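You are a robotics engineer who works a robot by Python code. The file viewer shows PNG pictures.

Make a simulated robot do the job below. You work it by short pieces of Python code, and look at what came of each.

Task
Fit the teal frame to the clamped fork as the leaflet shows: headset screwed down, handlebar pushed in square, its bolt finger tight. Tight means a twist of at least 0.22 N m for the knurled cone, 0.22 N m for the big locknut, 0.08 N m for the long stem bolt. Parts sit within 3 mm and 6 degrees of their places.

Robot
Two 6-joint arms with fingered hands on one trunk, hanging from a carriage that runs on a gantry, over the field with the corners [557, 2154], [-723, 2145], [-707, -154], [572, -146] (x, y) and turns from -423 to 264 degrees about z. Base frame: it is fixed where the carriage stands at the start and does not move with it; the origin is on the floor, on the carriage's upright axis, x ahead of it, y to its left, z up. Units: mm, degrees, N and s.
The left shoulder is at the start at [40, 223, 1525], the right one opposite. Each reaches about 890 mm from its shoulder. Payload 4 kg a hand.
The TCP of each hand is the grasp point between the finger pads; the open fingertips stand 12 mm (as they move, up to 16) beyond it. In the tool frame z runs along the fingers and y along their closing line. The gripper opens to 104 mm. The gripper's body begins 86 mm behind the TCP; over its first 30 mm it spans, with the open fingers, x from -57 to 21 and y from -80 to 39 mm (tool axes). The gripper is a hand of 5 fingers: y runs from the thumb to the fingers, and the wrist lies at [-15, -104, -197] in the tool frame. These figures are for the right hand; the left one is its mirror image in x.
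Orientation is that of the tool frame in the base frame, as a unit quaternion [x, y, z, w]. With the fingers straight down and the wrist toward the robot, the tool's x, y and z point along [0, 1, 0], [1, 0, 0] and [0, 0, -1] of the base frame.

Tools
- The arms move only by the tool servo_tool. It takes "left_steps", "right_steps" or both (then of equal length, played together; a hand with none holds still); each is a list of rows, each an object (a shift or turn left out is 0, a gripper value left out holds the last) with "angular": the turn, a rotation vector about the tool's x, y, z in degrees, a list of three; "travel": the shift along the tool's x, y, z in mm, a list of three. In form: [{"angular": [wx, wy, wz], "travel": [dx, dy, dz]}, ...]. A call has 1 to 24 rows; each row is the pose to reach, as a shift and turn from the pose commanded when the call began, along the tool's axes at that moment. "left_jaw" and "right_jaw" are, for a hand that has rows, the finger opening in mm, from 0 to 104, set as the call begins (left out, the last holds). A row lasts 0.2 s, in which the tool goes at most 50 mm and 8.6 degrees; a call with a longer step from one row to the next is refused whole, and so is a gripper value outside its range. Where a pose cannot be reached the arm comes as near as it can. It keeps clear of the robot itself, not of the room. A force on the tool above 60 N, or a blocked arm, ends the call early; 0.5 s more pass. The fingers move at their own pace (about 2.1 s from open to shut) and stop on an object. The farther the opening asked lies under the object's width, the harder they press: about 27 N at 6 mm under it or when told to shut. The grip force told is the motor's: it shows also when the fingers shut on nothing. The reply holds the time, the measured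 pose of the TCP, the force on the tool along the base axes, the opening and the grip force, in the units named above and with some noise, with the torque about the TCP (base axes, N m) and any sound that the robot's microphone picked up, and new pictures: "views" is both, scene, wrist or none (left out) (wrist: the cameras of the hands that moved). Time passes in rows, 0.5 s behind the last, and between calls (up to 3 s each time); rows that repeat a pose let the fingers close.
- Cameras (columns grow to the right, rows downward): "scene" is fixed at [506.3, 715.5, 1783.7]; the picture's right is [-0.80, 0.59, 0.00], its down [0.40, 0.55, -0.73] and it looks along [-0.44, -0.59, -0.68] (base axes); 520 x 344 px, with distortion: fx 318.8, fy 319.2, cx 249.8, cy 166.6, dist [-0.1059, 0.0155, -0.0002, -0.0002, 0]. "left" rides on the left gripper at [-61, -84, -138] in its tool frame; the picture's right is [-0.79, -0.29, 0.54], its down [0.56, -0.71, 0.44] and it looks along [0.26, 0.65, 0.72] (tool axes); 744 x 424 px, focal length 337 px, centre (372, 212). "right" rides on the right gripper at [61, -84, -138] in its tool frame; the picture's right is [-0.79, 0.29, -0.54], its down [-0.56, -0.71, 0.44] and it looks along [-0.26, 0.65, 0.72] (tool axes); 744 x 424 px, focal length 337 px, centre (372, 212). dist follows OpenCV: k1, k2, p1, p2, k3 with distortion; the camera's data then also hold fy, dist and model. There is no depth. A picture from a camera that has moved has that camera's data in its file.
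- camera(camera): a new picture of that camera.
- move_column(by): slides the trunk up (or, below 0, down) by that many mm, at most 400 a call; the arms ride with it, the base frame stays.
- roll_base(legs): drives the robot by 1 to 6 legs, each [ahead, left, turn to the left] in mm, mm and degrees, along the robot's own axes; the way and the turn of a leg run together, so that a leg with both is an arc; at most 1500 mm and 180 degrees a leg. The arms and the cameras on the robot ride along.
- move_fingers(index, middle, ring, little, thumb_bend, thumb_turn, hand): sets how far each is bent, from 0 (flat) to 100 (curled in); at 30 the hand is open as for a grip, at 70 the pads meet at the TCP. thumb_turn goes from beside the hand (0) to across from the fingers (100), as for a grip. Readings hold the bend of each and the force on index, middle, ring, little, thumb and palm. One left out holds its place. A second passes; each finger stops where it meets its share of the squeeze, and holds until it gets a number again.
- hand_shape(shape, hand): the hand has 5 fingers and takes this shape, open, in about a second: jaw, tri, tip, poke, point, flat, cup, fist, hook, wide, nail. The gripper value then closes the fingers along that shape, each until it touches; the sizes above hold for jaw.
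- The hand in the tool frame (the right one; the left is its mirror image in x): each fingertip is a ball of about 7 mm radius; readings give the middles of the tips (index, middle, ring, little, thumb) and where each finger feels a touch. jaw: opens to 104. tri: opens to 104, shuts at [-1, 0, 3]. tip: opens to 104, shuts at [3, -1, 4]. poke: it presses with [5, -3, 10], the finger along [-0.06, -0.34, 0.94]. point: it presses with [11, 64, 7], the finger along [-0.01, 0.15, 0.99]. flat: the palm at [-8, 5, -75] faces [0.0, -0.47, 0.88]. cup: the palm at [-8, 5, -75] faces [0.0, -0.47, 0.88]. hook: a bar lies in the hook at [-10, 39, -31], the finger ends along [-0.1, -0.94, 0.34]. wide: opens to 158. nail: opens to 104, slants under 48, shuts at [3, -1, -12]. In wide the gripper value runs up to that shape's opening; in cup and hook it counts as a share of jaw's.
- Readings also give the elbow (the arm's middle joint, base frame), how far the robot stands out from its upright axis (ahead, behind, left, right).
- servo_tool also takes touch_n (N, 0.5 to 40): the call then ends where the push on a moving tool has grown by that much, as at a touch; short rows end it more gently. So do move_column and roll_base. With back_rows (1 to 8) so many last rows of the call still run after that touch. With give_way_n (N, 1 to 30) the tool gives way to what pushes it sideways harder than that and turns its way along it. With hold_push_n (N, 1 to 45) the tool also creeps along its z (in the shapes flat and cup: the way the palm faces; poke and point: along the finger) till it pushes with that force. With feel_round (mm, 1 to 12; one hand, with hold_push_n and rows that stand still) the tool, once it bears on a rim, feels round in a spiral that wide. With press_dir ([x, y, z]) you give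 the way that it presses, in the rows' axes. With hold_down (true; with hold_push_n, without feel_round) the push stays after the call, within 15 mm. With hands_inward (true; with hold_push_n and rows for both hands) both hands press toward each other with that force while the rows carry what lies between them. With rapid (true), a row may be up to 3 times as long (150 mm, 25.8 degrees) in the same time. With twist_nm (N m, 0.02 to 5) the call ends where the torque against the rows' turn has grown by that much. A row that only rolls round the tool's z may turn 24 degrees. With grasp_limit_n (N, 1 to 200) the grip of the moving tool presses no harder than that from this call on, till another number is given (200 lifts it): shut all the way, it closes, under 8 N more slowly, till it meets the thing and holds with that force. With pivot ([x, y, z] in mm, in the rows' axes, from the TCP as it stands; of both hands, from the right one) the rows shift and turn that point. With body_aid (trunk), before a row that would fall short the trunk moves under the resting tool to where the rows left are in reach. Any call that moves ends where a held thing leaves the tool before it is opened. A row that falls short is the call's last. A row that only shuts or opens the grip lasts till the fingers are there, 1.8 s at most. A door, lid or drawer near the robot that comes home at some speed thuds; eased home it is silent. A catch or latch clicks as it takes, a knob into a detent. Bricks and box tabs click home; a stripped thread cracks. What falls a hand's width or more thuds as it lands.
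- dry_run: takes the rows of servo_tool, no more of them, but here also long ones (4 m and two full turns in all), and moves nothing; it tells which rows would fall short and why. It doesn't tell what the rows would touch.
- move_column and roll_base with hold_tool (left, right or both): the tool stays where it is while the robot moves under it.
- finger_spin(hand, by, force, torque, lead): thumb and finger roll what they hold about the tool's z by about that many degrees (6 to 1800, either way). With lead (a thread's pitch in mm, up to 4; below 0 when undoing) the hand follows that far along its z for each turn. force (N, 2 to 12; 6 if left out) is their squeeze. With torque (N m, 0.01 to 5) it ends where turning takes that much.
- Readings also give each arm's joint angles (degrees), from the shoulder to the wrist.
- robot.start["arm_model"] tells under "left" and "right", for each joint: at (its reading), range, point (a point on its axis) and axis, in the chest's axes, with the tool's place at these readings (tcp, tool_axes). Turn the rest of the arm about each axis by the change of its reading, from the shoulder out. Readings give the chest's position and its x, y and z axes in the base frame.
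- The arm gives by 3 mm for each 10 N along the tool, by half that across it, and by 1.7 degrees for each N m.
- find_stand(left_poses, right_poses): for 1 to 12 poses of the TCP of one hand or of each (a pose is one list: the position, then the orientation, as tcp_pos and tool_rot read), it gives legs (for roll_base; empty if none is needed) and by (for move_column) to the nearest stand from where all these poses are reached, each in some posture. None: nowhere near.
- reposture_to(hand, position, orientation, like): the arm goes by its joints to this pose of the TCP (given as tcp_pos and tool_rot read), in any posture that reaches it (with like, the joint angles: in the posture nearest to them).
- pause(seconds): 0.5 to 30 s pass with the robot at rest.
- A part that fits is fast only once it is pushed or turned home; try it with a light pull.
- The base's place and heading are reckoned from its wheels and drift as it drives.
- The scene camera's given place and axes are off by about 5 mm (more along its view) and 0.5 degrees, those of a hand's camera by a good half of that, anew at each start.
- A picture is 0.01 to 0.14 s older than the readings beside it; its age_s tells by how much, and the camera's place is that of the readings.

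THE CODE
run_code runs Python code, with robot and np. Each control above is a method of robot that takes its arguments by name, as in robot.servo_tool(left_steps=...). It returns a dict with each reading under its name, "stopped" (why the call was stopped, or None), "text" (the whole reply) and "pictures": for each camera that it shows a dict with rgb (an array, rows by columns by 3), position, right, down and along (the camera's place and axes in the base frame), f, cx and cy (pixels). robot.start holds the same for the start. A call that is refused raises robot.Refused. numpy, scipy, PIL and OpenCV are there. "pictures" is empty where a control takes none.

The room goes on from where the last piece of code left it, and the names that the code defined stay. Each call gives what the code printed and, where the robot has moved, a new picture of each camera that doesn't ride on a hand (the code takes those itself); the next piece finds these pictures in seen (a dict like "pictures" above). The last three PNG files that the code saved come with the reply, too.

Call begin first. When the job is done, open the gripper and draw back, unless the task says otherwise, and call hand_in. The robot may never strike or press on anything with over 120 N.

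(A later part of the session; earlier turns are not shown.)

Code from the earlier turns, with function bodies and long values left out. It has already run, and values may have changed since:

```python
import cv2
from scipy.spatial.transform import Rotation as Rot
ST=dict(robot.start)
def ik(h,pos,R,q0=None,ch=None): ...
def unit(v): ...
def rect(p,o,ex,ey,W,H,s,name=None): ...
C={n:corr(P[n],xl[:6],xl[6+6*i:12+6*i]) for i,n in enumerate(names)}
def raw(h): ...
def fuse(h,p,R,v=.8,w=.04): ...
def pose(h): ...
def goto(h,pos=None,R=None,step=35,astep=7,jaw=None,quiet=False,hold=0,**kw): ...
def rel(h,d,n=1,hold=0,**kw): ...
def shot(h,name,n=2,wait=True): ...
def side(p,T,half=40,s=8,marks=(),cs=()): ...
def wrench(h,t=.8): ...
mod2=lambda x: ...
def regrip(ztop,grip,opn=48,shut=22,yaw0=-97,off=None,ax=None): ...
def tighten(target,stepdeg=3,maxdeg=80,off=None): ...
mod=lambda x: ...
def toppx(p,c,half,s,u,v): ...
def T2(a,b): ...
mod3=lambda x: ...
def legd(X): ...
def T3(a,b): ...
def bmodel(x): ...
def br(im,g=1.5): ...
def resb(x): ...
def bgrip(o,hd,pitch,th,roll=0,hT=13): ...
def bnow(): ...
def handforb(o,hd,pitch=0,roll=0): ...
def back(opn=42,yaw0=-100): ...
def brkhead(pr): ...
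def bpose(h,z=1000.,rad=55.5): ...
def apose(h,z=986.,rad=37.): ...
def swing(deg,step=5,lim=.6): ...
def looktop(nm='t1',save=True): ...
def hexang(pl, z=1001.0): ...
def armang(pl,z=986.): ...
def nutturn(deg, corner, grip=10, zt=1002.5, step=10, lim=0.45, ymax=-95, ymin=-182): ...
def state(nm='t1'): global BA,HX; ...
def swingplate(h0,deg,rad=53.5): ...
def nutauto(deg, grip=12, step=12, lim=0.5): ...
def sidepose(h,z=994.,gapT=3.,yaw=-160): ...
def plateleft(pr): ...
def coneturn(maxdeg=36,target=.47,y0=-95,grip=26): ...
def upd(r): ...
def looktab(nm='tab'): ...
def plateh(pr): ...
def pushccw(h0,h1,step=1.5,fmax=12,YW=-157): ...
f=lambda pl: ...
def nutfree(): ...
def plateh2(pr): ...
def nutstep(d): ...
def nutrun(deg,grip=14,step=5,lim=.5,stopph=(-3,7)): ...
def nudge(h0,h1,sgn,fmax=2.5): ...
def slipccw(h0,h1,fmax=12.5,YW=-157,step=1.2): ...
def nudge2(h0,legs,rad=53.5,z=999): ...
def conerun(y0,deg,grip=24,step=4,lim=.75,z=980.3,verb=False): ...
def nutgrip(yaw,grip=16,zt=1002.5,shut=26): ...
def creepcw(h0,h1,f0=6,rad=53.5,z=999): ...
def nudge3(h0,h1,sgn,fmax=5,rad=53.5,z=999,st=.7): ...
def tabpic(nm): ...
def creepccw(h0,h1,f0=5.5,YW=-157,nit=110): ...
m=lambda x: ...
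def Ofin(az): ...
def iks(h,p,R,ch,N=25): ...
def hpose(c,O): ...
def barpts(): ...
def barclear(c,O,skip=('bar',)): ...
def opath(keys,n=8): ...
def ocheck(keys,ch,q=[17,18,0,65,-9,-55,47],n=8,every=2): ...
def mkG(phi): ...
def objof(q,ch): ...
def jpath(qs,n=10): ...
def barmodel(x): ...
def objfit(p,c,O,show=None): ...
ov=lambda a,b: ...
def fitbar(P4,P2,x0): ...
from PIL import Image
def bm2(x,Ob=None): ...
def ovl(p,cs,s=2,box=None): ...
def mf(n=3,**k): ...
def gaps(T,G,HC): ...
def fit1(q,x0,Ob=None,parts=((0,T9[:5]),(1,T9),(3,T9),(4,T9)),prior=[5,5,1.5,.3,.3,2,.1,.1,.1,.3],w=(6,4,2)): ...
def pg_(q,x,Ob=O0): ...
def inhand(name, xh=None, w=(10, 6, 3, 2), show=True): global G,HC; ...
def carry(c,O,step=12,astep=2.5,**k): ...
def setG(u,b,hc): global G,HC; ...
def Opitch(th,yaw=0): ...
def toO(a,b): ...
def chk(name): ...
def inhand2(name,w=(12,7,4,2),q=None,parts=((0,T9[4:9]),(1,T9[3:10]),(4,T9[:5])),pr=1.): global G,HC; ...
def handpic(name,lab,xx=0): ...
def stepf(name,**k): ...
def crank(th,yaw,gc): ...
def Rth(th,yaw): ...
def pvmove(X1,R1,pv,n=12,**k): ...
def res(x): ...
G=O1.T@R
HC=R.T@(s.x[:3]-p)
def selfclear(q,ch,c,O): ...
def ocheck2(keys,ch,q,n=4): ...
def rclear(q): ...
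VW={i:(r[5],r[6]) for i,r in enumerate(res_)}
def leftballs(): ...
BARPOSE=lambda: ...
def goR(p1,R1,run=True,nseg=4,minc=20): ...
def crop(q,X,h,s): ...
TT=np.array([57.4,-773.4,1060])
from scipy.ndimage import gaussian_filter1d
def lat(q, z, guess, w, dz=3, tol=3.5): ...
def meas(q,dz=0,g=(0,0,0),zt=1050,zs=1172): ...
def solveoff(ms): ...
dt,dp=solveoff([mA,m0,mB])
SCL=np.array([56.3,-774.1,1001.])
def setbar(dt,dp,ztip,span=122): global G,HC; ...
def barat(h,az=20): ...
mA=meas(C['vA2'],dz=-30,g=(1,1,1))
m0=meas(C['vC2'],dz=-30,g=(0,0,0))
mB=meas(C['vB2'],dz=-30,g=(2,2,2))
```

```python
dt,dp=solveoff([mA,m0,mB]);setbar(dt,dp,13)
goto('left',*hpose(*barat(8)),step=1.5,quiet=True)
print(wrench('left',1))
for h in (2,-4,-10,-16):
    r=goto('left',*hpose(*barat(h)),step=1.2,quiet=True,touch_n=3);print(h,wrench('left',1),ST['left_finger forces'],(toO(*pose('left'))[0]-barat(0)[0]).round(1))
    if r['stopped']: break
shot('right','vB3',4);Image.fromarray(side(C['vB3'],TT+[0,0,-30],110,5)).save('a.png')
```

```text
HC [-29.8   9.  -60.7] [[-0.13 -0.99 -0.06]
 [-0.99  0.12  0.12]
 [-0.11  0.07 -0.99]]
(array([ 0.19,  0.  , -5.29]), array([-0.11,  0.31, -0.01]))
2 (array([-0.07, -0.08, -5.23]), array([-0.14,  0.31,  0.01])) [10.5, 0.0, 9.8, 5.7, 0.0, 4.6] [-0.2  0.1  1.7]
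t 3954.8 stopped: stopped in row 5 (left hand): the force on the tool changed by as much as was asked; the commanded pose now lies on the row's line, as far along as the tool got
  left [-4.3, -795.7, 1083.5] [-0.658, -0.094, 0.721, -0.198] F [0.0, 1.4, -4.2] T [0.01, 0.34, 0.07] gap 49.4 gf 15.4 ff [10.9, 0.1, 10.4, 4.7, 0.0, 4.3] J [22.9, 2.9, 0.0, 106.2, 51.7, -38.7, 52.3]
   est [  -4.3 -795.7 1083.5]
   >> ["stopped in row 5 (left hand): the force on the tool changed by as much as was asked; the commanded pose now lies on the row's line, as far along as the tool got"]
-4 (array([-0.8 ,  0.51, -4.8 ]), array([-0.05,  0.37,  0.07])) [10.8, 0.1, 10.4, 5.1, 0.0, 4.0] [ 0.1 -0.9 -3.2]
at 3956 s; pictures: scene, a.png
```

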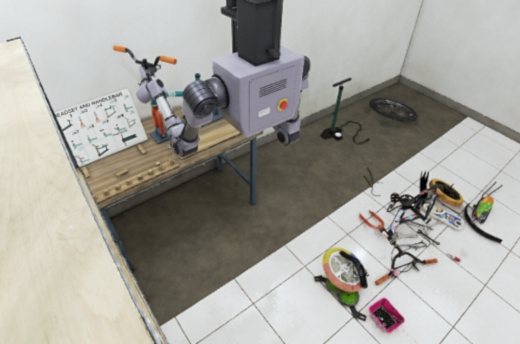

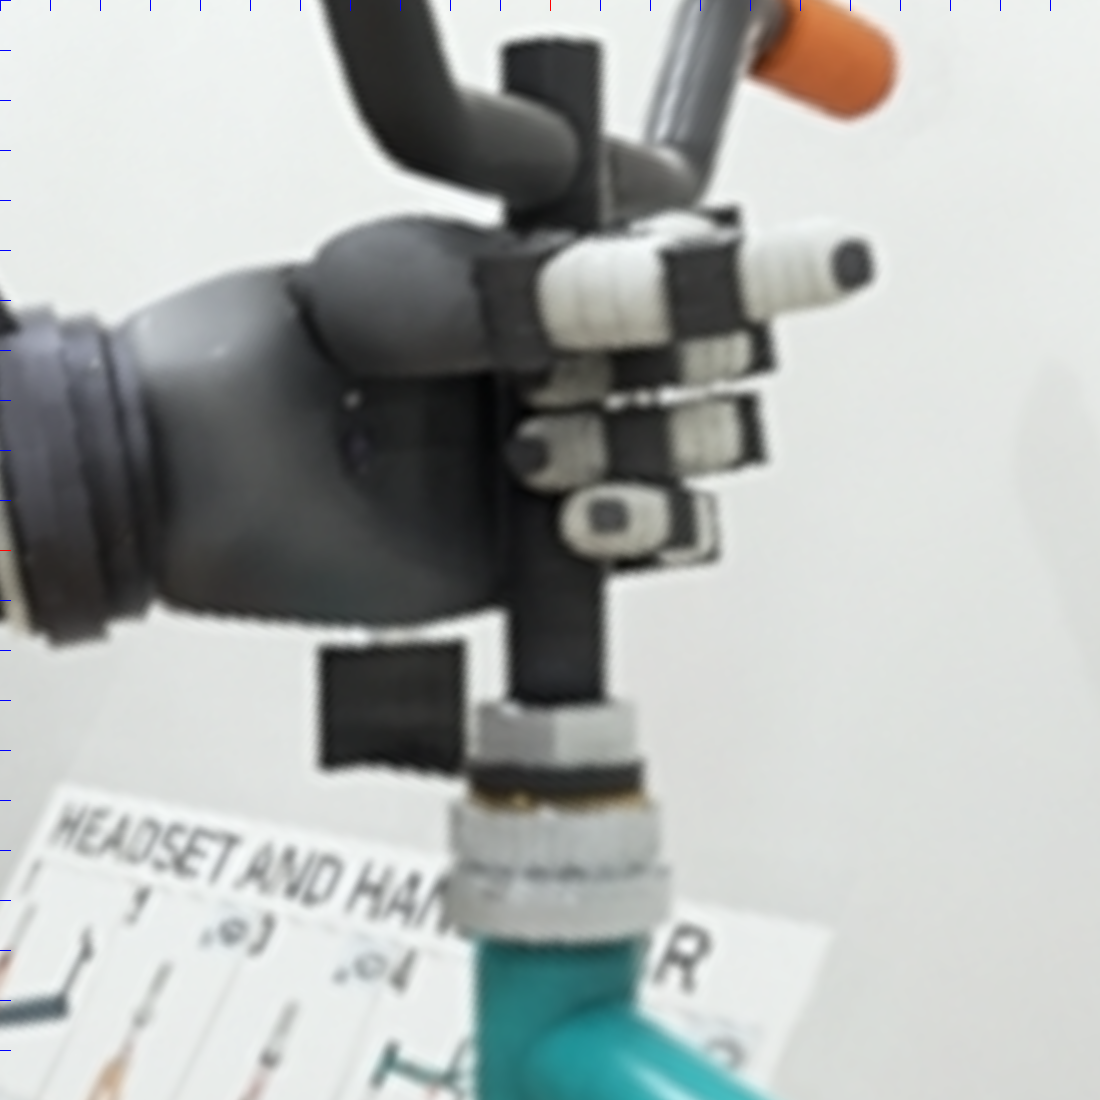

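```python
rel('left',[-0.4,0.8,0],1,quiet=True);print(wrench('left',1))
for k in range(4):
    r=rel('left',[0,0,-3.2],4,quiet=True,touch_n=4);F,Tq=wrench('left',1);print(F,Tq,ST['left_finger forces'],(toO(*pose('left'))[0]-barat(0)[0]).round(1))
    if r['stopped']: break
    if np.hypot(*F[:2])>1: rel('left',np.r_[np.clip(F[:2]*.3,-.6,.6),0],1,quiet=True)
shot('right','vB4',4);Image.fromarray(side(C['vB4'],TT+[0,0,-30],110,5)).save('a.png')
```

```text
(array([-0.21,  1.  , -4.55]), array([-0.02,  0.33,  0.04]))
[ 0.23  0.64 -5.25] [-0.07  0.32  0.02] [11.0, 0.1, 9.9, 5.1, 0.0, 5.0] [-1.1 -0.1 -5.3]
[-0.95  1.26 -4.23] [0.04 0.35 0.12] [11.1, 0.0, 10.8, 4.4, 0.0, 4.6] [-1.2 -0.1 -8.6]
[-0.06  0.08 -5.04] [-0.05  0.34 -0.02] [10.7, 0.0, 9.8, 5.8, 0.0, 5.1] [ -1.3   0.6 -11.8]
[-0.36  0.43 -5.12] [-0.06  0.35  0.02] [10.8, 0.1, 10.2, 5.4, 0.0, 4.7] [ -1.    0.7 -15.3]
at 3967 s; pictures: scene, a.png
```

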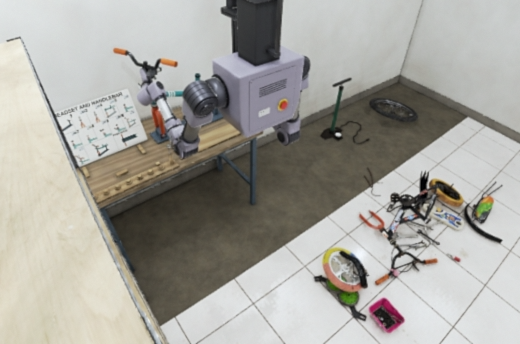

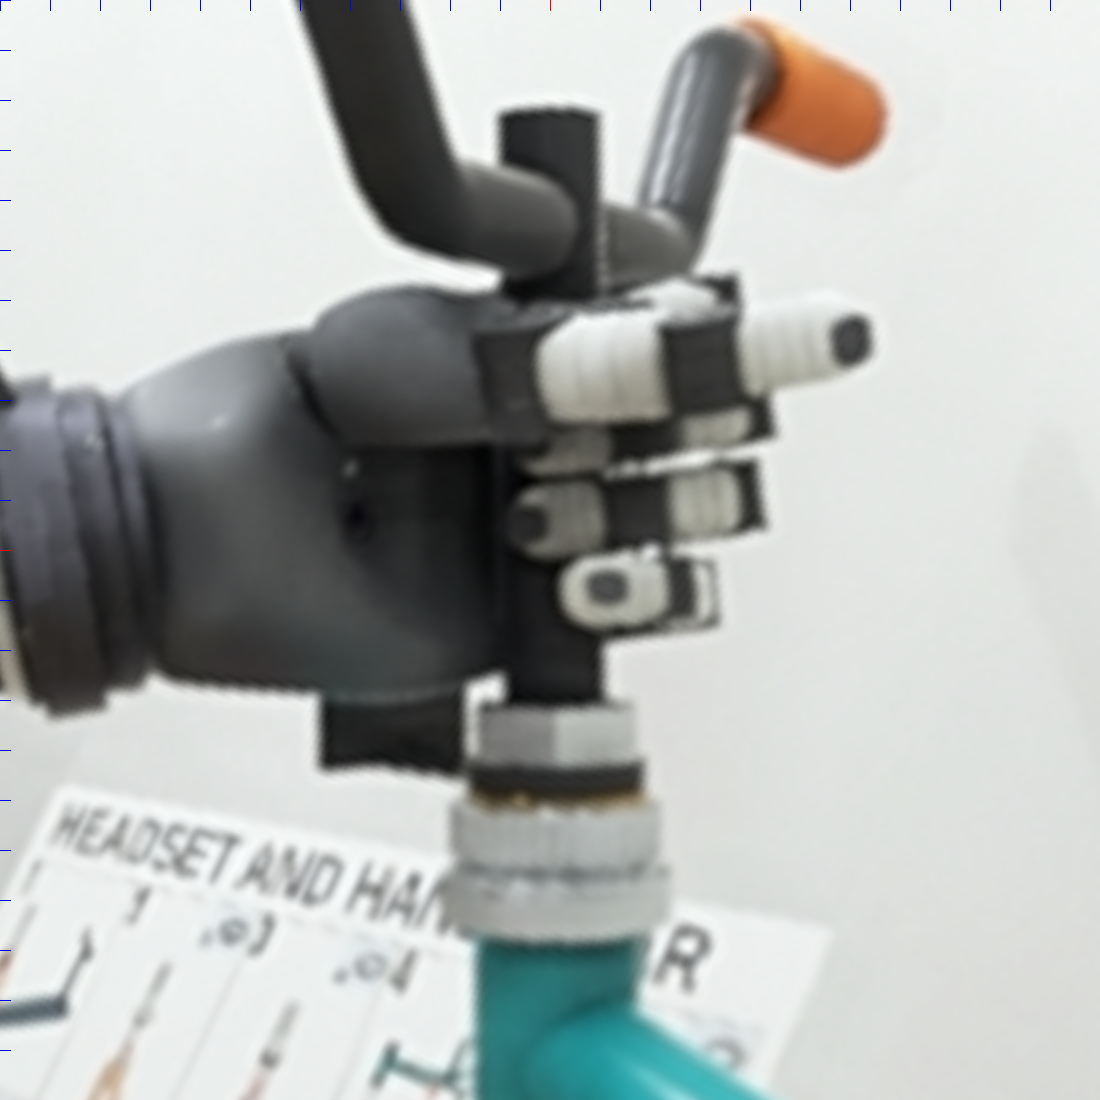

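```python
IB=np.array([66,74,80,86,92,100.]);IJ=np.array([[[32,-74],[30,-31],[21,-7],[13,4]],[[32,-74],[24,-32],[11,-10],[-1,-2]],[[32,-74],[24,-32],[4,-15],[-12,-14]],[[32,-74],[23,-32],[-2,-22],[-16,-28]],[[32,-74],[23,-32],[-4,-29],[-14,-43]],[[32,-74],[22,-32],[-5,-38],[-7,-57]]],float)
def chain(Ps,rs,n=5):
    Ps=np.array(Ps,float);t=np.linspace(0,len(Ps)-1,n*(len(Ps)-1)+1);k=np.arange(len(Ps))
    return np.c_[np.column_stack([np.interp(t,k,Ps[:,j]) for j in range(3)]),np.interp(t,k,rs)]
def handmodel(bi,ty=-22):
    J=np.array([[np.interp(bi,IB,IJ[:,a,c]) for c in (0,1)] for a in range(4)])
    H={'index':chain(np.c_[[-10,-9,-7.5,-6],J],[10.5,9.3,8.3,7.5]),
       'thumb':chain([(0,-25,-92),(0,-33+(ty+13)*.4,-49),(0,-22+(ty+13)*.7,-14),(0,ty,3)],[15,13,9.5,8.5]),
       'mid':chain([(10,35,-76),(10,70,-47),(10,92,-14)],[10.5,9.5,8]),'ring':chain([(28,29,-79),(31,64,-51),(35,86,-20)],[10.5,9.5,8]),'lit':chain([(46,20,-82),(53,52,-60),(60,74,-35)],[10.5,9,7.5]),
       'palm':np.vstack([chain([(x_,17,-82),(x_,-10,-92),(x_,-35,-106),(x_*.8+3,-55,-119)],[13,14,15,16]) for x_ in (-8,10,28,46)]),
       'wrist':np.array([[17,-66,-132,36],[15,-85,-165,48.]])}
    return H
def dbox(X,lo,hi): return np.linalg.norm(np.maximum(np.maximum(lo-X,X-hi),0),axis=1)
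def dcyl(X,r,z0,z1): return np.hypot(np.maximum(np.hypot(X[:,0],X[:,1])-r,0),np.maximum(np.maximum(z0-X[:,2],X[:,2]-z1),0))
def evalhand(p,R,bi,zc,az,ty=-22,show=True):
    H=handmodel(bi,ty);o={}
    for k,S in H.items():
        X=p+S[:,:3]@R.T-np.r_[SCL[:2],0];r=S[:,3]
        env=np.minimum.reduce([dbox(X,np.array([50,-19,984]),np.array([60,19,1012])),dbox(X,np.array([0,-12,982]),np.array([55,12,988])),dcyl(X,18.5,985,1001),dcyl(X,24,900,982),dbox(X,np.array([-250,-17,920]),np.array([0,17,965]))])-r
        O=Ofin(az);Y=(X-[0,0,zc])@O
        st=dcyl(X,10.3,zc-109,zc+24)-r;cb=np.hypot(np.hypot(Y[:,1],Y[:,2]),np.maximum(np.abs(Y[:,0])-60,0))-9-r
        o[k]=(env.min(),st.min(),cb.min())
    if show: print('  env',{k:round(v[0]) for k,v in o.items()},'| stem i/t/p',[round(o[k][1],1) for k in('index','thumb','palm')],'bar i/t/p',[round(o[k][2],1) for k in('index','thumb','palm')])
    return o
p,R=pose('left');cW,OW=toO(p,R);GW0,HCW0,RW0=G.copy(),HC.copy(),R.copy();print(cW)
evalhand(p,R,100,cW[2],20)
def relpose(phi,S,zc,dn=0):
    # hand tilted by phi about the crossbar direction; tool point S lies on the stem axis, dn below the cross
    Rn=Rot.from_rotvec(OW[:,0]*np.radians(-phi)).as_matrix()@RW0
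    return np.r_[cW[:2],zc-dn]-Rn@np.array(S,float),Rn
print((relpose(30,[0,0,0],0)[1][:,2]).round(2),RW0[:,2].round(2))
for bi,phi,S,dn,dz in ((100,0,(-8,6.3,-58),22,0),(90,10,(-8,4,-50),22,0),(84,22,(-8,1,-41),22,0),(78,32,(-8,-1,-33),23,0),(74,40,(-8,-3,-27),24,0),(74,40,(-8,-3,-27),24,-28),(74,40,(-8,-3,-27),24,-55)):
    p_,R_=relpose(phi,S,cW[2]+dz,dn);q_,e=ik('left',p_,R_);print(bi,phi,dz,q_.round(),round(e,1));evalhand(p_,R_,bi,cW[2]+dz,20)
```

```text
[  55.28 -773.4  1094.68]
  env {'index': 61, 'thumb': 46, 'mid': 43, 'ring': 28, 'lit': 8, 'palm': 0, 'wrist': 39} | stem i/t/p [np.float64(-2.1), np.float64(12.3), np.float64(-6.9)] bar i/t/p [np.float64(-1.3), np.float64(12.3), np.float64(7.6)]
[-0.84 -0.37 -0.4 ] [-0.91 -0.4   0.11]
100 0 0 [ 22.   4.   0. 106.  54. -37.  51.] 0.0
  env {'index': 59, 'thumb': 45, 'mid': 40, 'ring': 25, 'lit': 8, 'palm': 1, 'wrist': 40} | stem i/t/p [np.float64(-3.7), np.float64(14.1), np.float64(-1.9)] bar i/t/p [np.float64(-1.4), np.float64(12.9), np.float64(11.5)]
90 10 0 [ 23.   6.   0. 108.  47. -46.  52.] 0.0
  env {'index': 59, 'thumb': 46, 'mid': 40, 'ring': 22, 'lit': 4, 'palm': 1, 'wrist': 46} | stem i/t/p [np.float64(1.2), np.float64(15.0), np.float64(10.1)] bar i/t/p [np.float64(-1.2), np.float64(12.7), np.float64(14.8)]
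84 22 0 [ 25.   7.   0. 109.  41. -56.  52.] 0.0
  env {'index': 56, 'thumb': 46, 'mid': 47, 'ring': 29, 'lit': 10, 'palm': 8, 'wrist': 57} | stem i/t/p [np.float64(-0.7), np.float64(12.0), np.float64(17.7)] bar i/t/p [np.float64(-2.3), np.float64(11.9), np.float64(18.1)]
78 32 0 [ 28.   8.   0. 110.  36. -66.  50.] 0.0
  env {'index': 51, 'thumb': 39, 'mid': 56, 'ring': 38, 'lit': 20, 'palm': 23, 'wrist': 70} | stem i/t/p [np.float64(-0.7), np.float64(8.5), np.float64(22.3)] bar i/t/p [np.float64(-2.7), np.float64(11.2), np.float64(21.5)]
74 40 0 [ 31.   7.   0. 110.  32. -74.  47.] 0.0
  env {'index': 47, 'thumb': 36, 'mid': 63, 'ring': 47, 'lit': 32, 'palm': 38, 'wrist': 82} | stem i/t/p [np.float64(1.1), np.float64(5.0), np.float64(24.0)] bar i/t/p [np.float64(-3.8), np.float64(10.5), np.float64(23.7)]
74 40 -28 [ 28.   7.   0. 108.  32. -70.  45.] 0.0
  env {'index': 19, 'thumb': 9, 'mid': 36, 'ring': 20, 'lit': 11, 'palm': 13, 'wrist': 63} | stem i/t/p [np.float64(1.1), np.float64(5.0), np.float64(24.0)] bar i/t/p [np.float64(-3.8), np.float64(10.5), np.float64(23.7)]
74 40 -55 [ 26.   7.   0. 107.  32. -67.  43.] 0.0
  env {'index': -6, 'thumb': -3, 'mid': 10, 'ring': -2, 'lit': 8, 'palm': -3, 'wrist': 50} | stem i/t/p [np.float64(1.1), np.float64(5.0), np.float64(24.0)] bar i/t/p [np.float64(-3.8), np.float64(10.5), np.float64(23.7)]
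at 3967 s; pictures: none, as the robot has not moved
```

```python
from scipy.optimize import minimize
AZ=32;Rz12=Rot.from_euler('z',AZ-20,degrees=True).as_matrix();RW1=Rz12@RW0;OW1=Ofin(AZ)
def relpose(phi,S,zc,dn=0):
    Rn=Rot.from_rotvec(OW1[:,0]*np.radians(-phi)).as_matrix()@RW1
    return np.r_[cW[:2],zc-dn]-Rn@np.array(S,float),Rn
SEQ=[]
for bi,phi,S in ((100,0,(6.3,-58)),(95,5,(6,-56)),(92,12,(5,-53)),(88,19,(4,-50)),(85,25,(3,-46)),(82,30,(2,-41)),(78,33,(0,-36)),(75,33,(-1,-30))):
    dn=22
    for it_ in range(4):
        p_,R_=relpose(phi,(-8,)+S,cW[2],dn);o=evalhand(p_,R_,bi,cW[2],AZ,show=False);dn+=-1.3-o['index'][2]
    q_,e=ik('left',p_,R_);print(bi,phi,round(dn,1),q_.round(),round(e,1));evalhand(p_,R_,bi,cW[2],AZ);SEQ.append((bi,p_,R_))
for dz in (-20,-35,-45,-52):
    q_,e=ik('left',p_+[0,0,dz],R_);print(dz,q_.round());evalhand(p_+[0,0,dz],R_,bi,cW[2]+dz,AZ,ty=-45)
```

```text
100 0 22.1 [ 20.  -5.   0. 106.  31. -32.  59.] 0.0
  env {'index': 57, 'thumb': 46, 'mid': 38, 'ring': 23, 'lit': 8, 'palm': 1, 'wrist': 49} | stem i/t/p [np.float64(-3.6), np.float64(14.3), np.float64(-1.7)] bar i/t/p [np.float64(-1.3), np.float64(13.0), np.float64(11.7)]
95 5 22.1 [ 21.  -4.   0. 107.  28. -37.  59.] 0.0
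  env {'index': 58, 'thumb': 48, 'mid': 39, 'ring': 22, 'lit': 10, 'palm': 7, 'wrist': 53} | stem i/t/p [np.float64(0.2), np.float64(14.8), np.float64(4.1)] bar i/t/p [np.float64(-1.3), np.float64(13.0), np.float64(11.8)]
92 12 22.3 [ 22.  -4.   0. 109.  24. -44.  59.] 0.0
  env {'index': 58, 'thumb': 49, 'mid': 40, 'ring': 22, 'lit': 4, 'palm': 4, 'wrist': 57} | stem i/t/p [np.float64(0.6), np.float64(15.1), np.float64(7.0)] bar i/t/p [np.float64(-1.3), np.float64(13.0), np.float64(12.0)]
88 19 22.9 [ 23.  -3.   0. 110.  21. -51.  58.] 0.0
  env {'index': 55, 'thumb': 47, 'mid': 43, 'ring': 24, 'lit': 3, 'palm': 4, 'wrist': 62} | stem i/t/p [np.float64(1.1), np.float64(15.4), np.float64(9.3)] bar i/t/p [np.float64(-1.3), np.float64(12.9), np.float64(12.2)]
85 25 23.4 [ 24.  -3.   0. 111.  19. -57.  56.] 0.0
  env {'index': 52, 'thumb': 44, 'mid': 46, 'ring': 27, 'lit': 6, 'palm': 9, 'wrist': 68} | stem i/t/p [np.float64(1.5), np.float64(14.5), np.float64(12.1)] bar i/t/p [np.float64(-1.3), np.float64(12.5), np.float64(13.3)]
82 30 24.4 [ 26.  -2.   0. 111.  17. -62.  55.] 0.0
  env {'index': 49, 'thumb': 39, 'mid': 48, 'ring': 30, 'lit': 10, 'palm': 15, 'wrist': 74} | stem i/t/p [np.float64(-0.2), np.float64(12.6), np.float64(15.5)] bar i/t/p [np.float64(-1.3), np.float64(12.8), np.float64(15.6)]
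78 33 25.1 [ 27.  -2.   0. 112.  16. -65.  54.] 0.0
  env {'index': 47, 'thumb': 37, 'mid': 52, 'ring': 33, 'lit': 15, 'palm': 20, 'wrist': 78} | stem i/t/p [np.float64(0.3), np.float64(9.9), np.float64(19.2)] bar i/t/p [np.float64(-1.3), np.float64(13.1), np.float64(18.6)]
75 33 24.8 [ 27.  -1.   0. 112.  17. -66.  55.] 0.0
  env {'index': 48, 'thumb': 38, 'mid': 54, 'ring': 36, 'lit': 19, 'palm': 24, 'wrist': 81} | stem i/t/p [np.float64(-0.2), np.float64(8.0), np.float64(24.5)] bar i/t/p [np.float64(-1.3), np.float64(13.1), np.float64(24.0)]
-20 [ 25.  -1.   0. 111.  17. -63.  54.]
  env {'index': 28, 'thumb': 28, 'mid': 35, 'ring': 17, 'lit': 7, 'palm': 6, 'wrist': 71} | stem i/t/p [np.float64(-0.2), np.float64(22.2), np.float64(24.5)] bar i/t/p [np.float64(-1.3), np.float64(14.2), np.float64(24.0)]
-35 [ 23.  -1.   0. 110.  17. -61.  53.]
  env {'index': 13, 'thumb': 19, 'mid': 20, 'ring': 3, 'lit': 2, 'palm': -3, 'wrist': 64} | stem i/t/p [np.float64(-0.2), np.float64(22.2), np.float64(24.5)] bar i/t/p [np.float64(-1.3), np.float64(14.2), np.float64(24.0)]
-45 [ 22.  -1.   0. 110.  18. -59.  52.]
  env {'index': 4, 'thumb': 15, 'mid': 10, 'ring': -4, 'lit': 1, 'palm': -6, 'wrist': 61} | stem i/t/p [np.float64(-0.2), np.float64(22.2), np.float64(24.5)] bar i/t/p [np.float64(-1.3), np.float64(14.2), np.float64(24.0)]
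-52 [ 22.  -0.   0. 109.  18. -58.  52.]
  env {'index': -2, 'thumb': 14, 'mid': 3, 'ring': -4, 'lit': 1, 'palm': -11, 'wrist': 59} | stem i/t/p [np.float64(-0.2), np.float64(22.2), np.float64(24.5)] bar i/t/p [np.float64(-1.3), np.float64(14.2), np.float64(24.0)]
at 3967 s; pictures: none, as the robot has not moved
```

```python
p,R=pose('left');pv=R.T@(np.r_[cW[:2],1000]-p)
r=pvmove(p+R@pv,RW1,pv,10,touch_n=4);print(wrench('left',1))
def stepg(name,show=False,**k):
    ST['left_touch']=None
    if k: upd(robot.move_fingers(hand='left',**k))
    F,Tq=wrench('left',1)
    print(k,'bend',ST['left_bend'],'ff',ST['left_finger forces'],'F',F.round(1),Tq,'\n    touch',ST['left_touch'])
    return side(shot('right',name,3,wait=False),TT+[0,0,-10],110,3)
ims=[stepg('w1',little=70,ring=80)]
ims.append(stepg('w2',little=40,ring=50))
ims.append(stepg('w3',little=10,ring=10,middle=70))
ims.append(stepg('w4',middle=15))
print(np.array(ST['left_fingertips']).round().tolist())
Image.fromarray(np.vstack([np.hstack(ims[:2]),np.hstack(ims[2:])])).save('a.png')
```

```text
t 3969.8 stopped: None
  left [0.6, -807.1, 1071.0] [-0.646, -0.162, 0.694, -0.274] F [0.0, -1.0, -5.3] T [-0.23, 0.18, -0.04] gap 49.4 gf 16.6 ff [10.7, 0.0, 9.7, 6.9, 0.0, 5.5] J [20.7, -5.6, 0.0, 105.7, 31.4, -31.8, 57.8]
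   est [   0.47 -806.62 1071.15]
(array([ 0.57, -0.89, -5.13]), array([-0.26,  0.21, -0.09]))
{'little': 70, 'ring': 80} bend [100.0, 100.0, 83.0, 75.0, 37.0, 100.0] ff [10.7, 0.0, 0.0, 0.2, 0.1, 3.1] F [ 1.1  0.4 -4.7] [-0.13  0.21  0.  ] 
    touch [[-13.2, 20.0, -61.8], None, None, None, None]
{'little': 40, 'ring': 50} bend [100.0, 100.0, 50.0, 40.0, 62.0, 100.0] ff [10.6, 0.0, 0.1, 0.1, 0.1, 3.1] F [ 0.8  0.2 -5. ] [-0.14  0.18 -0.03] 
    touch [[-12.8, 20.0, -61.5], None, None, None, None]
{'little': 10, 'ring': 10, 'middle': 70} bend [100.0, 77.0, 10.0, 9.0, 61.0, 100.0] ff [10.5, 0.0, 0.0, 0.0, 0.0, 3.1] F [ 1.1  0.4 -4.8] [-0.15  0.21  0.01] 
    touch [[-12.5, 20.3, -61.7], None, None, None, None]
{'middle': 15} bend [100.0, 15.0, 10.0, 9.0, 52.0, 100.0] ff [10.6, 0.0, 0.0, 0.0, 0.0, 3.1] F [ 0.9  0.3 -5.1] [-0.13  0.21 -0.03] 
    touch [[-13.3, 20.3, -61.9], None, None, None, None]
[[-7.0, -7.0, -60.0], [9.0, 84.0, -3.0], [35.0, 86.0, -13.0], [58.0, 69.0, -29.0], [-2.0, -20.0, 3.0]]
at 3980 s; pictures: scene, a.png
```

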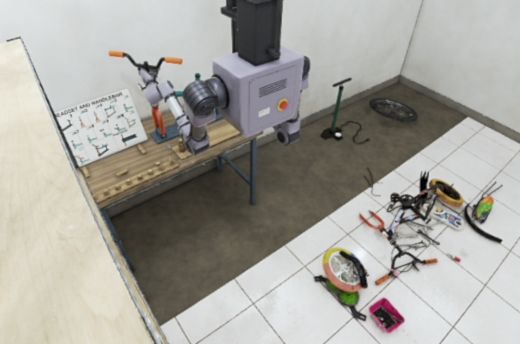

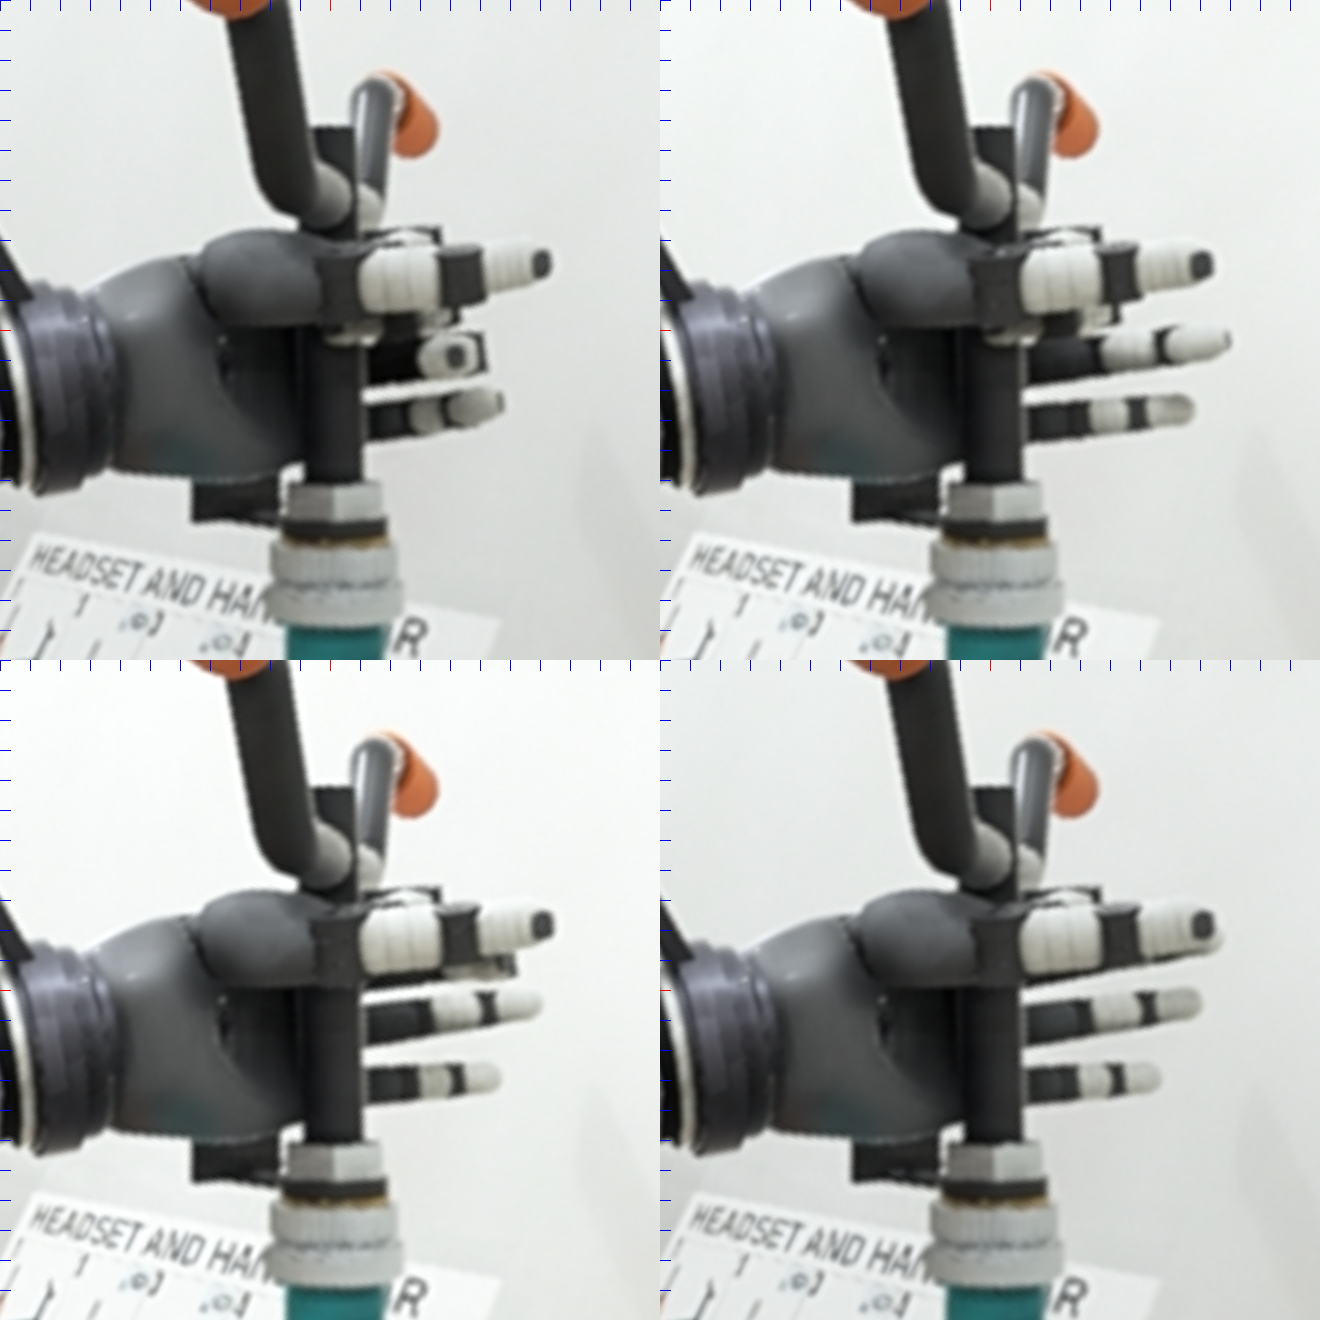

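```python
ims=[]
def seqstep(k):
    bi,p_,R_=SEQ[k]
    upd(robot.move_fingers(hand='left',index=bi))
    r=goto('left',p_,R_,step=2.5,astep=1.5,quiet=True,touch_n=7)
    ims.append(stepg('w%d'%(4+k)));return r['stopped']
for k in (1,2,3,4):
    if seqstep(k): break
while len(ims)<4: ims.append(ims[-1])
Image.fromarray(np.vstack([np.hstack(ims[:2]),np.hstack(ims[2:])])).save('a.png')
```

```text
t 3982.0 stopped: stopped in row 3 (left hand): the held thing left the tool; the commanded pose is now the measured one
  left [1.0, -803.8, 1068.7] [-0.652, -0.166, 0.689, -0.271] F [-1.1, 1.4, -4.1] T [-0.12, 0.34, 0.11] gap 39.8 gf 2.7 ff [5.1, 0.1, 0.0, 0.1, 0.1, 0.0] J [20.5, -5.4, 0.0, 106.3, 30.1, -33.0, 58.7]
   est [   1.  -803.8 1068.7]
   >> ['stopped in row 3 (left hand): the held thing left the tool; the commanded pose is now the measured one']
{} bend [96.0, 15.0, 10.0, 9.0, 62.0, 100.0] ff [4.9, 0.0, 0.0, 0.0, 0.0, 0.1] F [-0.8  0.5 -5.2] [-0.11  0.28  0.08] 
    touch [[-16.4, 25.3, -64.4], None, None, None, None]
at 3983 s; pictures: scene, a.png
```

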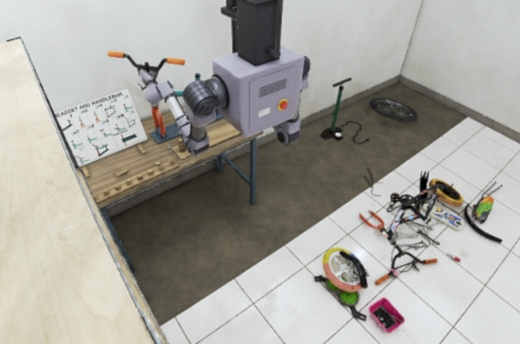

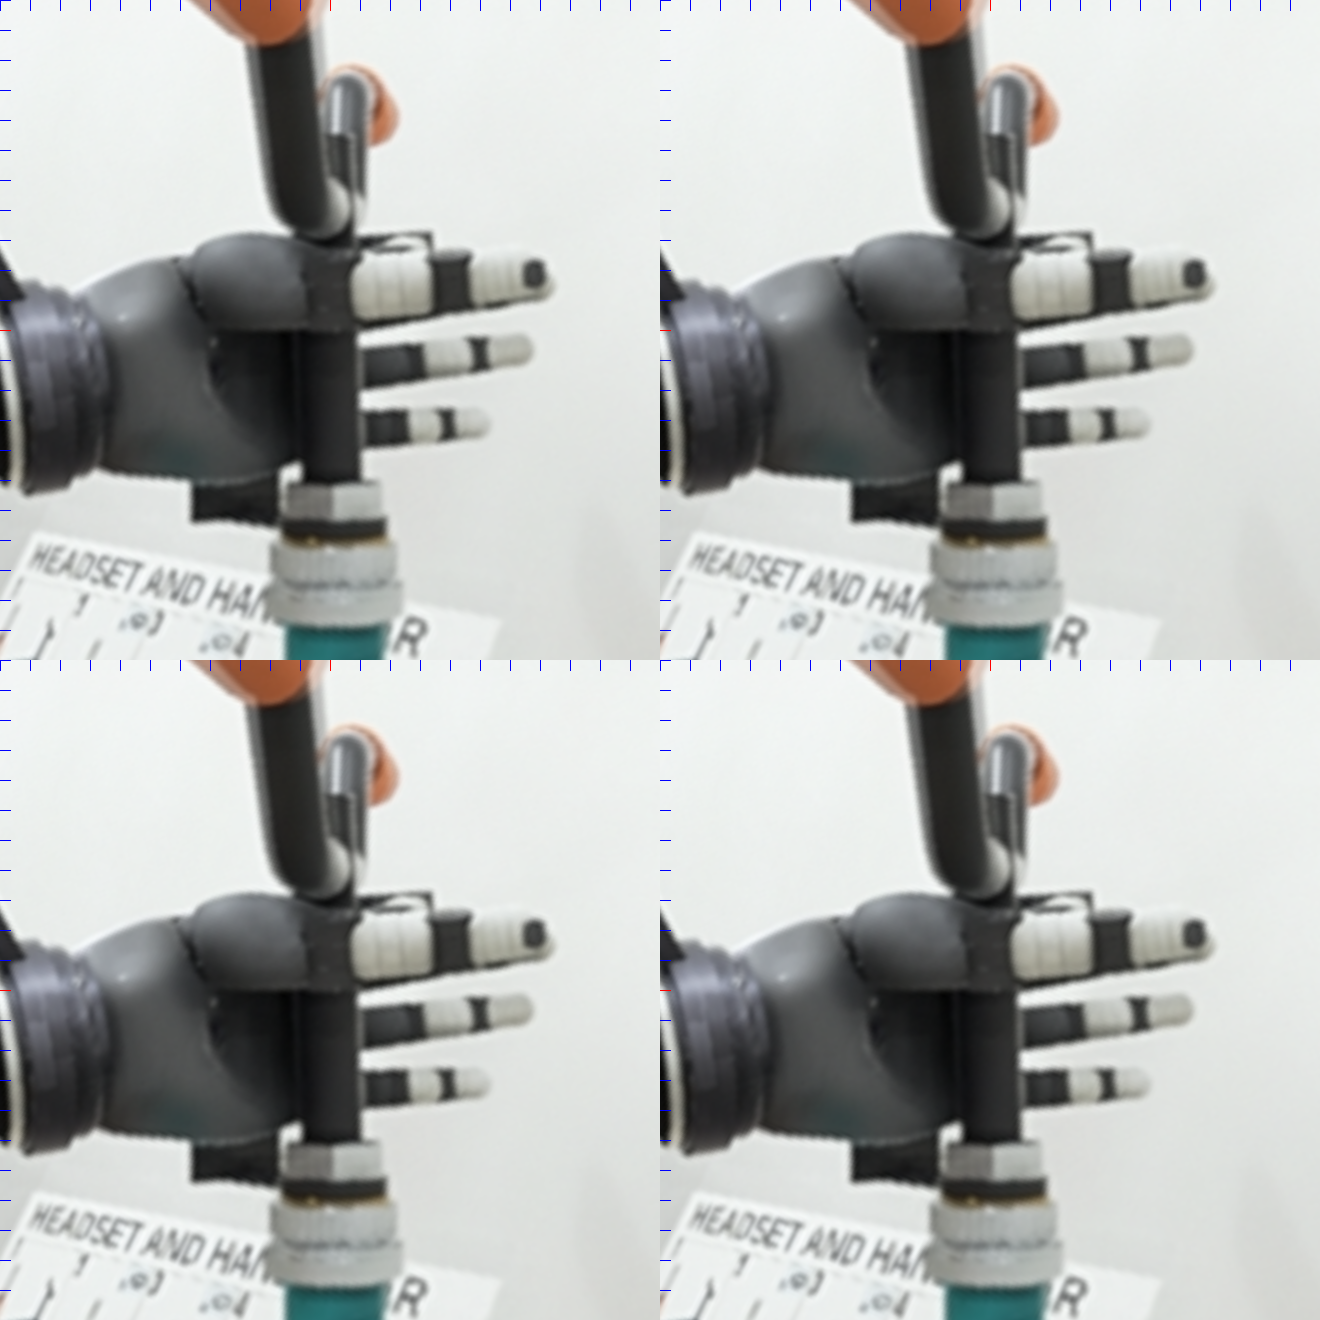

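```python
ims=[]
for k in (1,2,3,4):
    s_=seqstep(k)
    if s_ and 'left the tool' not in s_: break
while len(ims)<4: ims.append(ims[-1])
Image.fromarray(np.vstack([np.hstack(ims[:2]),np.hstack(ims[2:])])).save('a.png')
q=shot('left','wl1',1,wait=False);Image.fromarray(q['rgb']).save('b.png')
```

```text
{} bend [96.0, 15.0, 10.0, 9.0, 48.0, 100.0] ff [7.1, 0.1, 0.0, 0.1, 0.0, 0.0] F [-1.4 -0.8 -7.4] [-0.11  0.34  0.  ] 
    touch [[-14.3, 23.2, -63.6], None, None, None, None]
{} bend [92.0, 15.0, 10.0, 9.0, 46.0, 100.0] ff [5.8, 0.1, 0.1, 0.0, 0.0, 0.0] F [-1.4  0.6 -5.6] [-0.13  0.31  0.06] 
    touch [[-16.3, 25.0, -66.6], None, None, None, None]
{} bend [90.0, 15.0, 10.0, 9.0, 45.0, 100.0] ff [6.2, 0.0, 0.0, 0.0, 0.0, 0.0] F [-1.1  1.1 -6.7] [-0.14  0.39  0.08] 
    touch [[-16.4, 25.6, -66.8], None, None, None, None]
{} bend [84.0, 15.0, 10.0, 9.0, 45.0, 100.0] ff [4.4, 0.0, 0.0, 0.1, 0.1, 0.0] F [-0.4  0.  -5.4] [-0.08  0.18  0.08] 
    touch [[-16.0, 24.2, -58.1], None, None, None, None]
at 3998 s; pictures: scene, a.png, b.png
```

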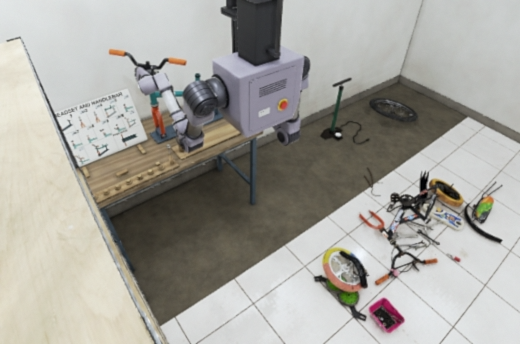

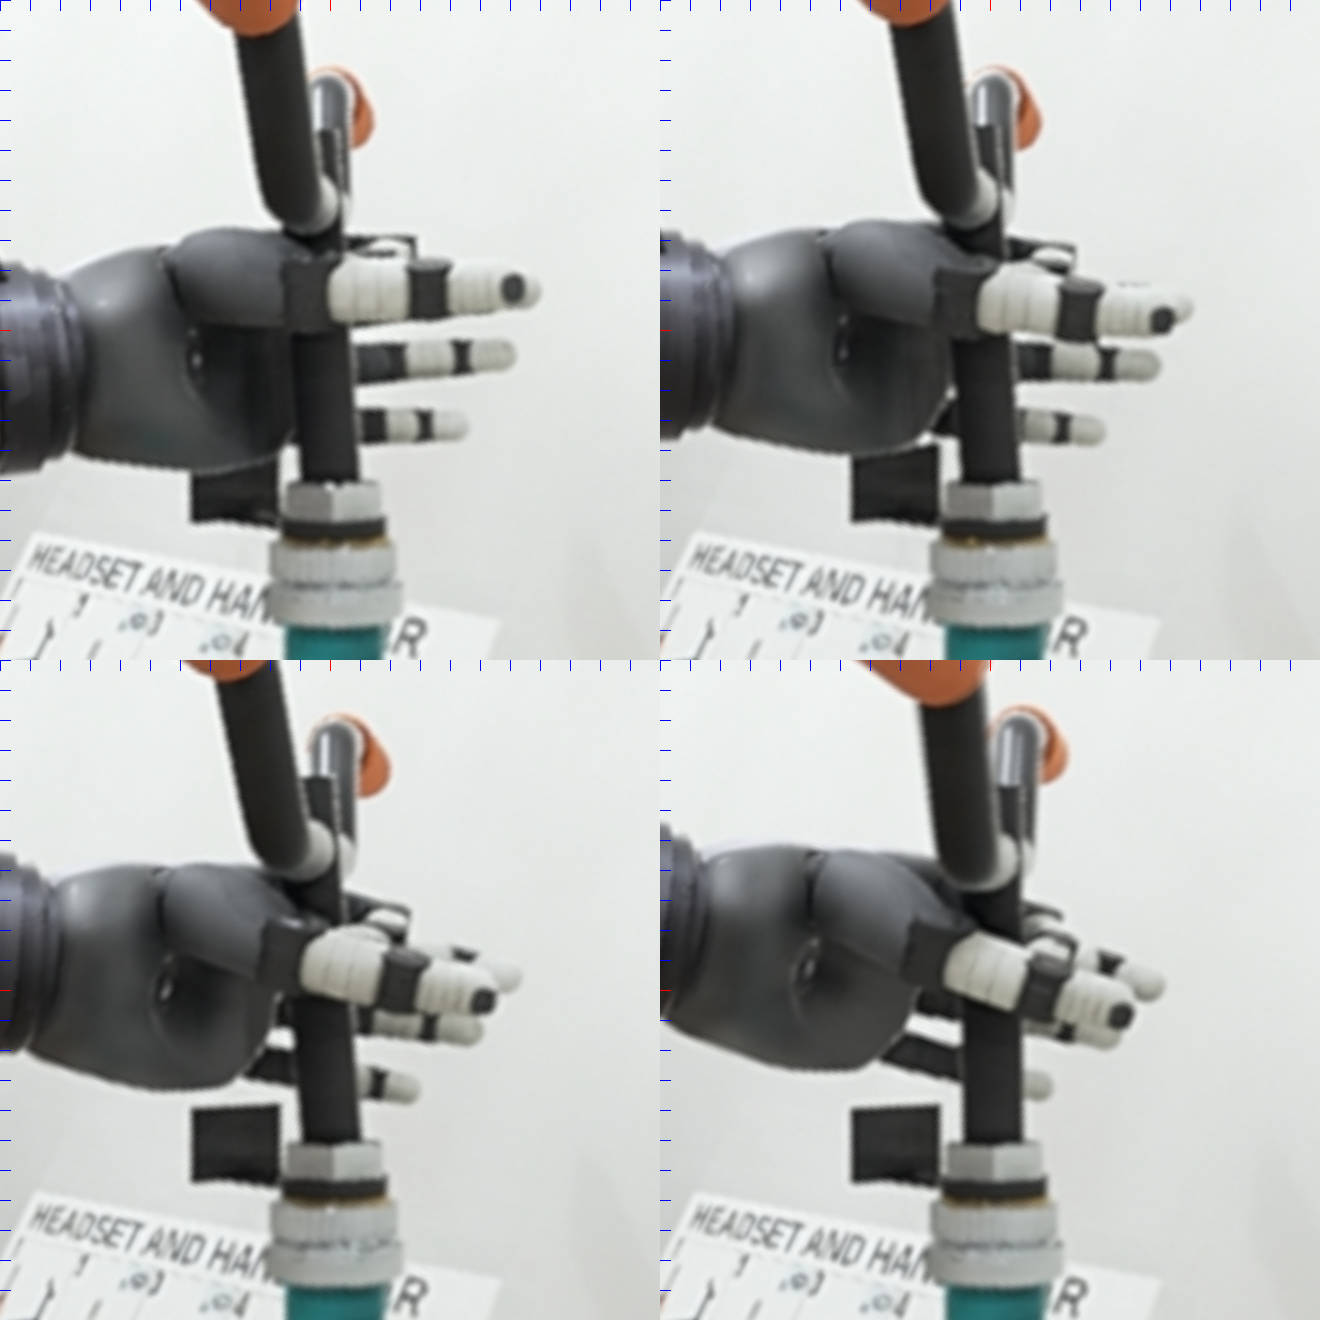

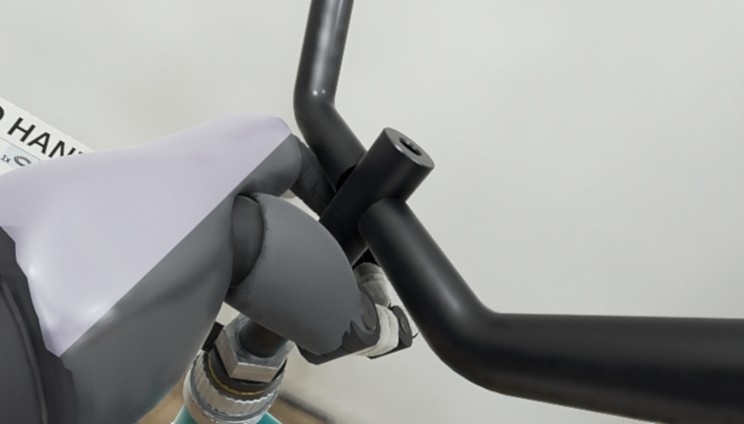

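```python
ims=[]
for k,dz in ((5,-7),(6,-13),(7,-18)):
    bi,p_,R_=SEQ[k];upd(robot.move_fingers(hand='left',index=bi))
    r=goto('left',p_+[0,0,dz],R_,step=2.5,astep=1.5,quiet=True,touch_n=7);ims.append(stepg('w%d'%(4+k)))
    if r['stopped'] and 'left the tool' not in r['stopped']: break
while len(ims)<4: ims.append(ims[-1])
Image.fromarray(np.vstack([np.hstack(ims[:2]),np.hstack(ims[2:])])).save('a.png')
q=shot('left','wl2',1,wait=False);Image.fromarray(q['rgb']).save('b.png')
for bi,phi,S,dz in ((74,40,(-2,-26),-25),(72,42,(-3,-21),-32),(72,42,(-3,-21),-40),(70,42,(-2,-16),-46),(68,42,(0,-10),-52),(68,35,(0,-8),-52),(66,35,(0,-3),-55)):
    dn=22
    for it_ in range(4):
        p_,R_=relpose(phi,(-8,)+S,cW[2]+dz,dn);o=evalhand(p_,R_,bi,cW[2]+dz,AZ,show=False);dn+=-1.3-o['index'][2]
    q_,e=ik('left',p_,R_);print(bi,phi,dz,round(dn,1),q_.round(),round(e,1));evalhand(p_,R_,bi,cW[2]+dz,AZ,ty=-35)
```

```text
{} bend [82.0, 15.0, 10.0, 9.0, 47.0, 100.0] ff [9.7, 0.0, 0.1, 0.0, 0.0, 0.1] F [ 1.4 -3.5 -4.4] [ 0.    0.28 -0.03] 
    touch [[-16.0, 25.0, -55.4], None, None, None, None]
{} bend [79.0, 15.0, 10.0, 9.0, 61.0, 100.0] ff [8.3, 0.0, 0.0, 0.0, 0.0, 0.1] F [-0.  -2.  -4.5] [-0.06  0.22  0.05] 
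    touch [[-16.0, 25.8, -52.4], None, None, None, None]
{} bend [75.0, 15.0, 10.0, 9.0, 61.0, 100.0] ff [14.5, 0.1, 0.0, 0.1, 0.0, 0.0] F [ 3.1 -3.7 -3.6] [ 0.02  0.29 -0.02] 
    touch [[-5.5, 1.5, -19.7], None, None, None, None]
74 40 -25 26.8 [ 26.  -1.   0. 111.  14. -69.  51.] 0.0
  env {'index': 20, 'thumb': 15, 'mid': 34, 'ring': 18, 'lit': 14, 'palm': 12, 'wrist': 74} | stem i/t/p [np.float64(-0.5), np.float64(14.9), np.float64(24.6)] bar i/t/p [np.float64(-1.3), np.float64(13.7), np.float64(24.3)]
72 42 -32 26.9 [ 26.  -1.   0. 111.  13. -71.  50.] 0.0
  env {'index': 15, 'thumb': 9, 'mid': 31, 'ring': 18, 'lit': 17, 'palm': 14, 'wrist': 75} | stem i/t/p [np.float64(-1.1), np.float64(13.4), np.float64(27.5)] bar i/t/p [np.float64(-1.4), np.float64(13.4), np.float64(27.9)]
72 42 -40 26.9 [ 26.  -1.   0. 111.  13. -69.  49.] 0.0
  env {'index': 7, 'thumb': 6, 'mid': 23, 'ring': 12, 'lit': 13, 'palm': 10, 'wrist': 71} | stem i/t/p [np.float64(-1.1), np.float64(13.4), np.float64(27.5)] bar i/t/p [np.float64(-1.4), np.float64(13.4), np.float64(27.9)]
70 42 -46 27.1 [ 25.  -0.   0. 111.  14. -69.  50.] 0.0
  env {'index': 3, 'thumb': 6, 'mid': 20, 'ring': 11, 'lit': 15, 'palm': 12, 'wrist': 72} | stem i/t/p [np.float64(-2.3), np.float64(14.0), np.float64(31.1)] bar i/t/p [np.float64(-1.4), np.float64(14.2), np.float64(32.5)]
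68 42 -52 25.8 [ 24.   0.   0. 112.  14. -69.  50.] 0.0
  env {'index': 1, 'thumb': 7, 'mid': 18, 'ring': 12, 'lit': 18, 'palm': 14, 'wrist': 76} | stem i/t/p [np.float64(-4.3), np.float64(15.5), np.float64(35.4)] bar i/t/p [np.float64(-1.4), np.float64(14.0), np.float64(38.5)]
68 35 -52 22.7 [ 21.   2.   0. 113.  19. -62.  54.] 0.0
  env {'index': 6, 'thumb': 8, 'mid': 17, 'ring': 12, 'lit': 19, 'palm': 12, 'wrist': 75} | stem i/t/p [np.float64(-5.1), np.float64(15.7), np.float64(42.0)] bar i/t/p [np.float64(-1.3), np.float64(13.6), np.float64(44.1)]
66 35 -55 22.1 [ 21.   3.   0. 113.  19. -62.  54.] 0.0
  env {'index': 6, 'thumb': 7, 'mid': 18, 'ring': 16, 'lit': 22, 'palm': 16, 'wrist': 78} | stem i/t/p [np.float64(-4.1), np.float64(15.5), np.float64(46.2)] bar i/t/p [np.float64(-1.3), np.float64(13.4), np.float64(49.0)]
at 4010 s; pictures: scene, a.png, b.png
```

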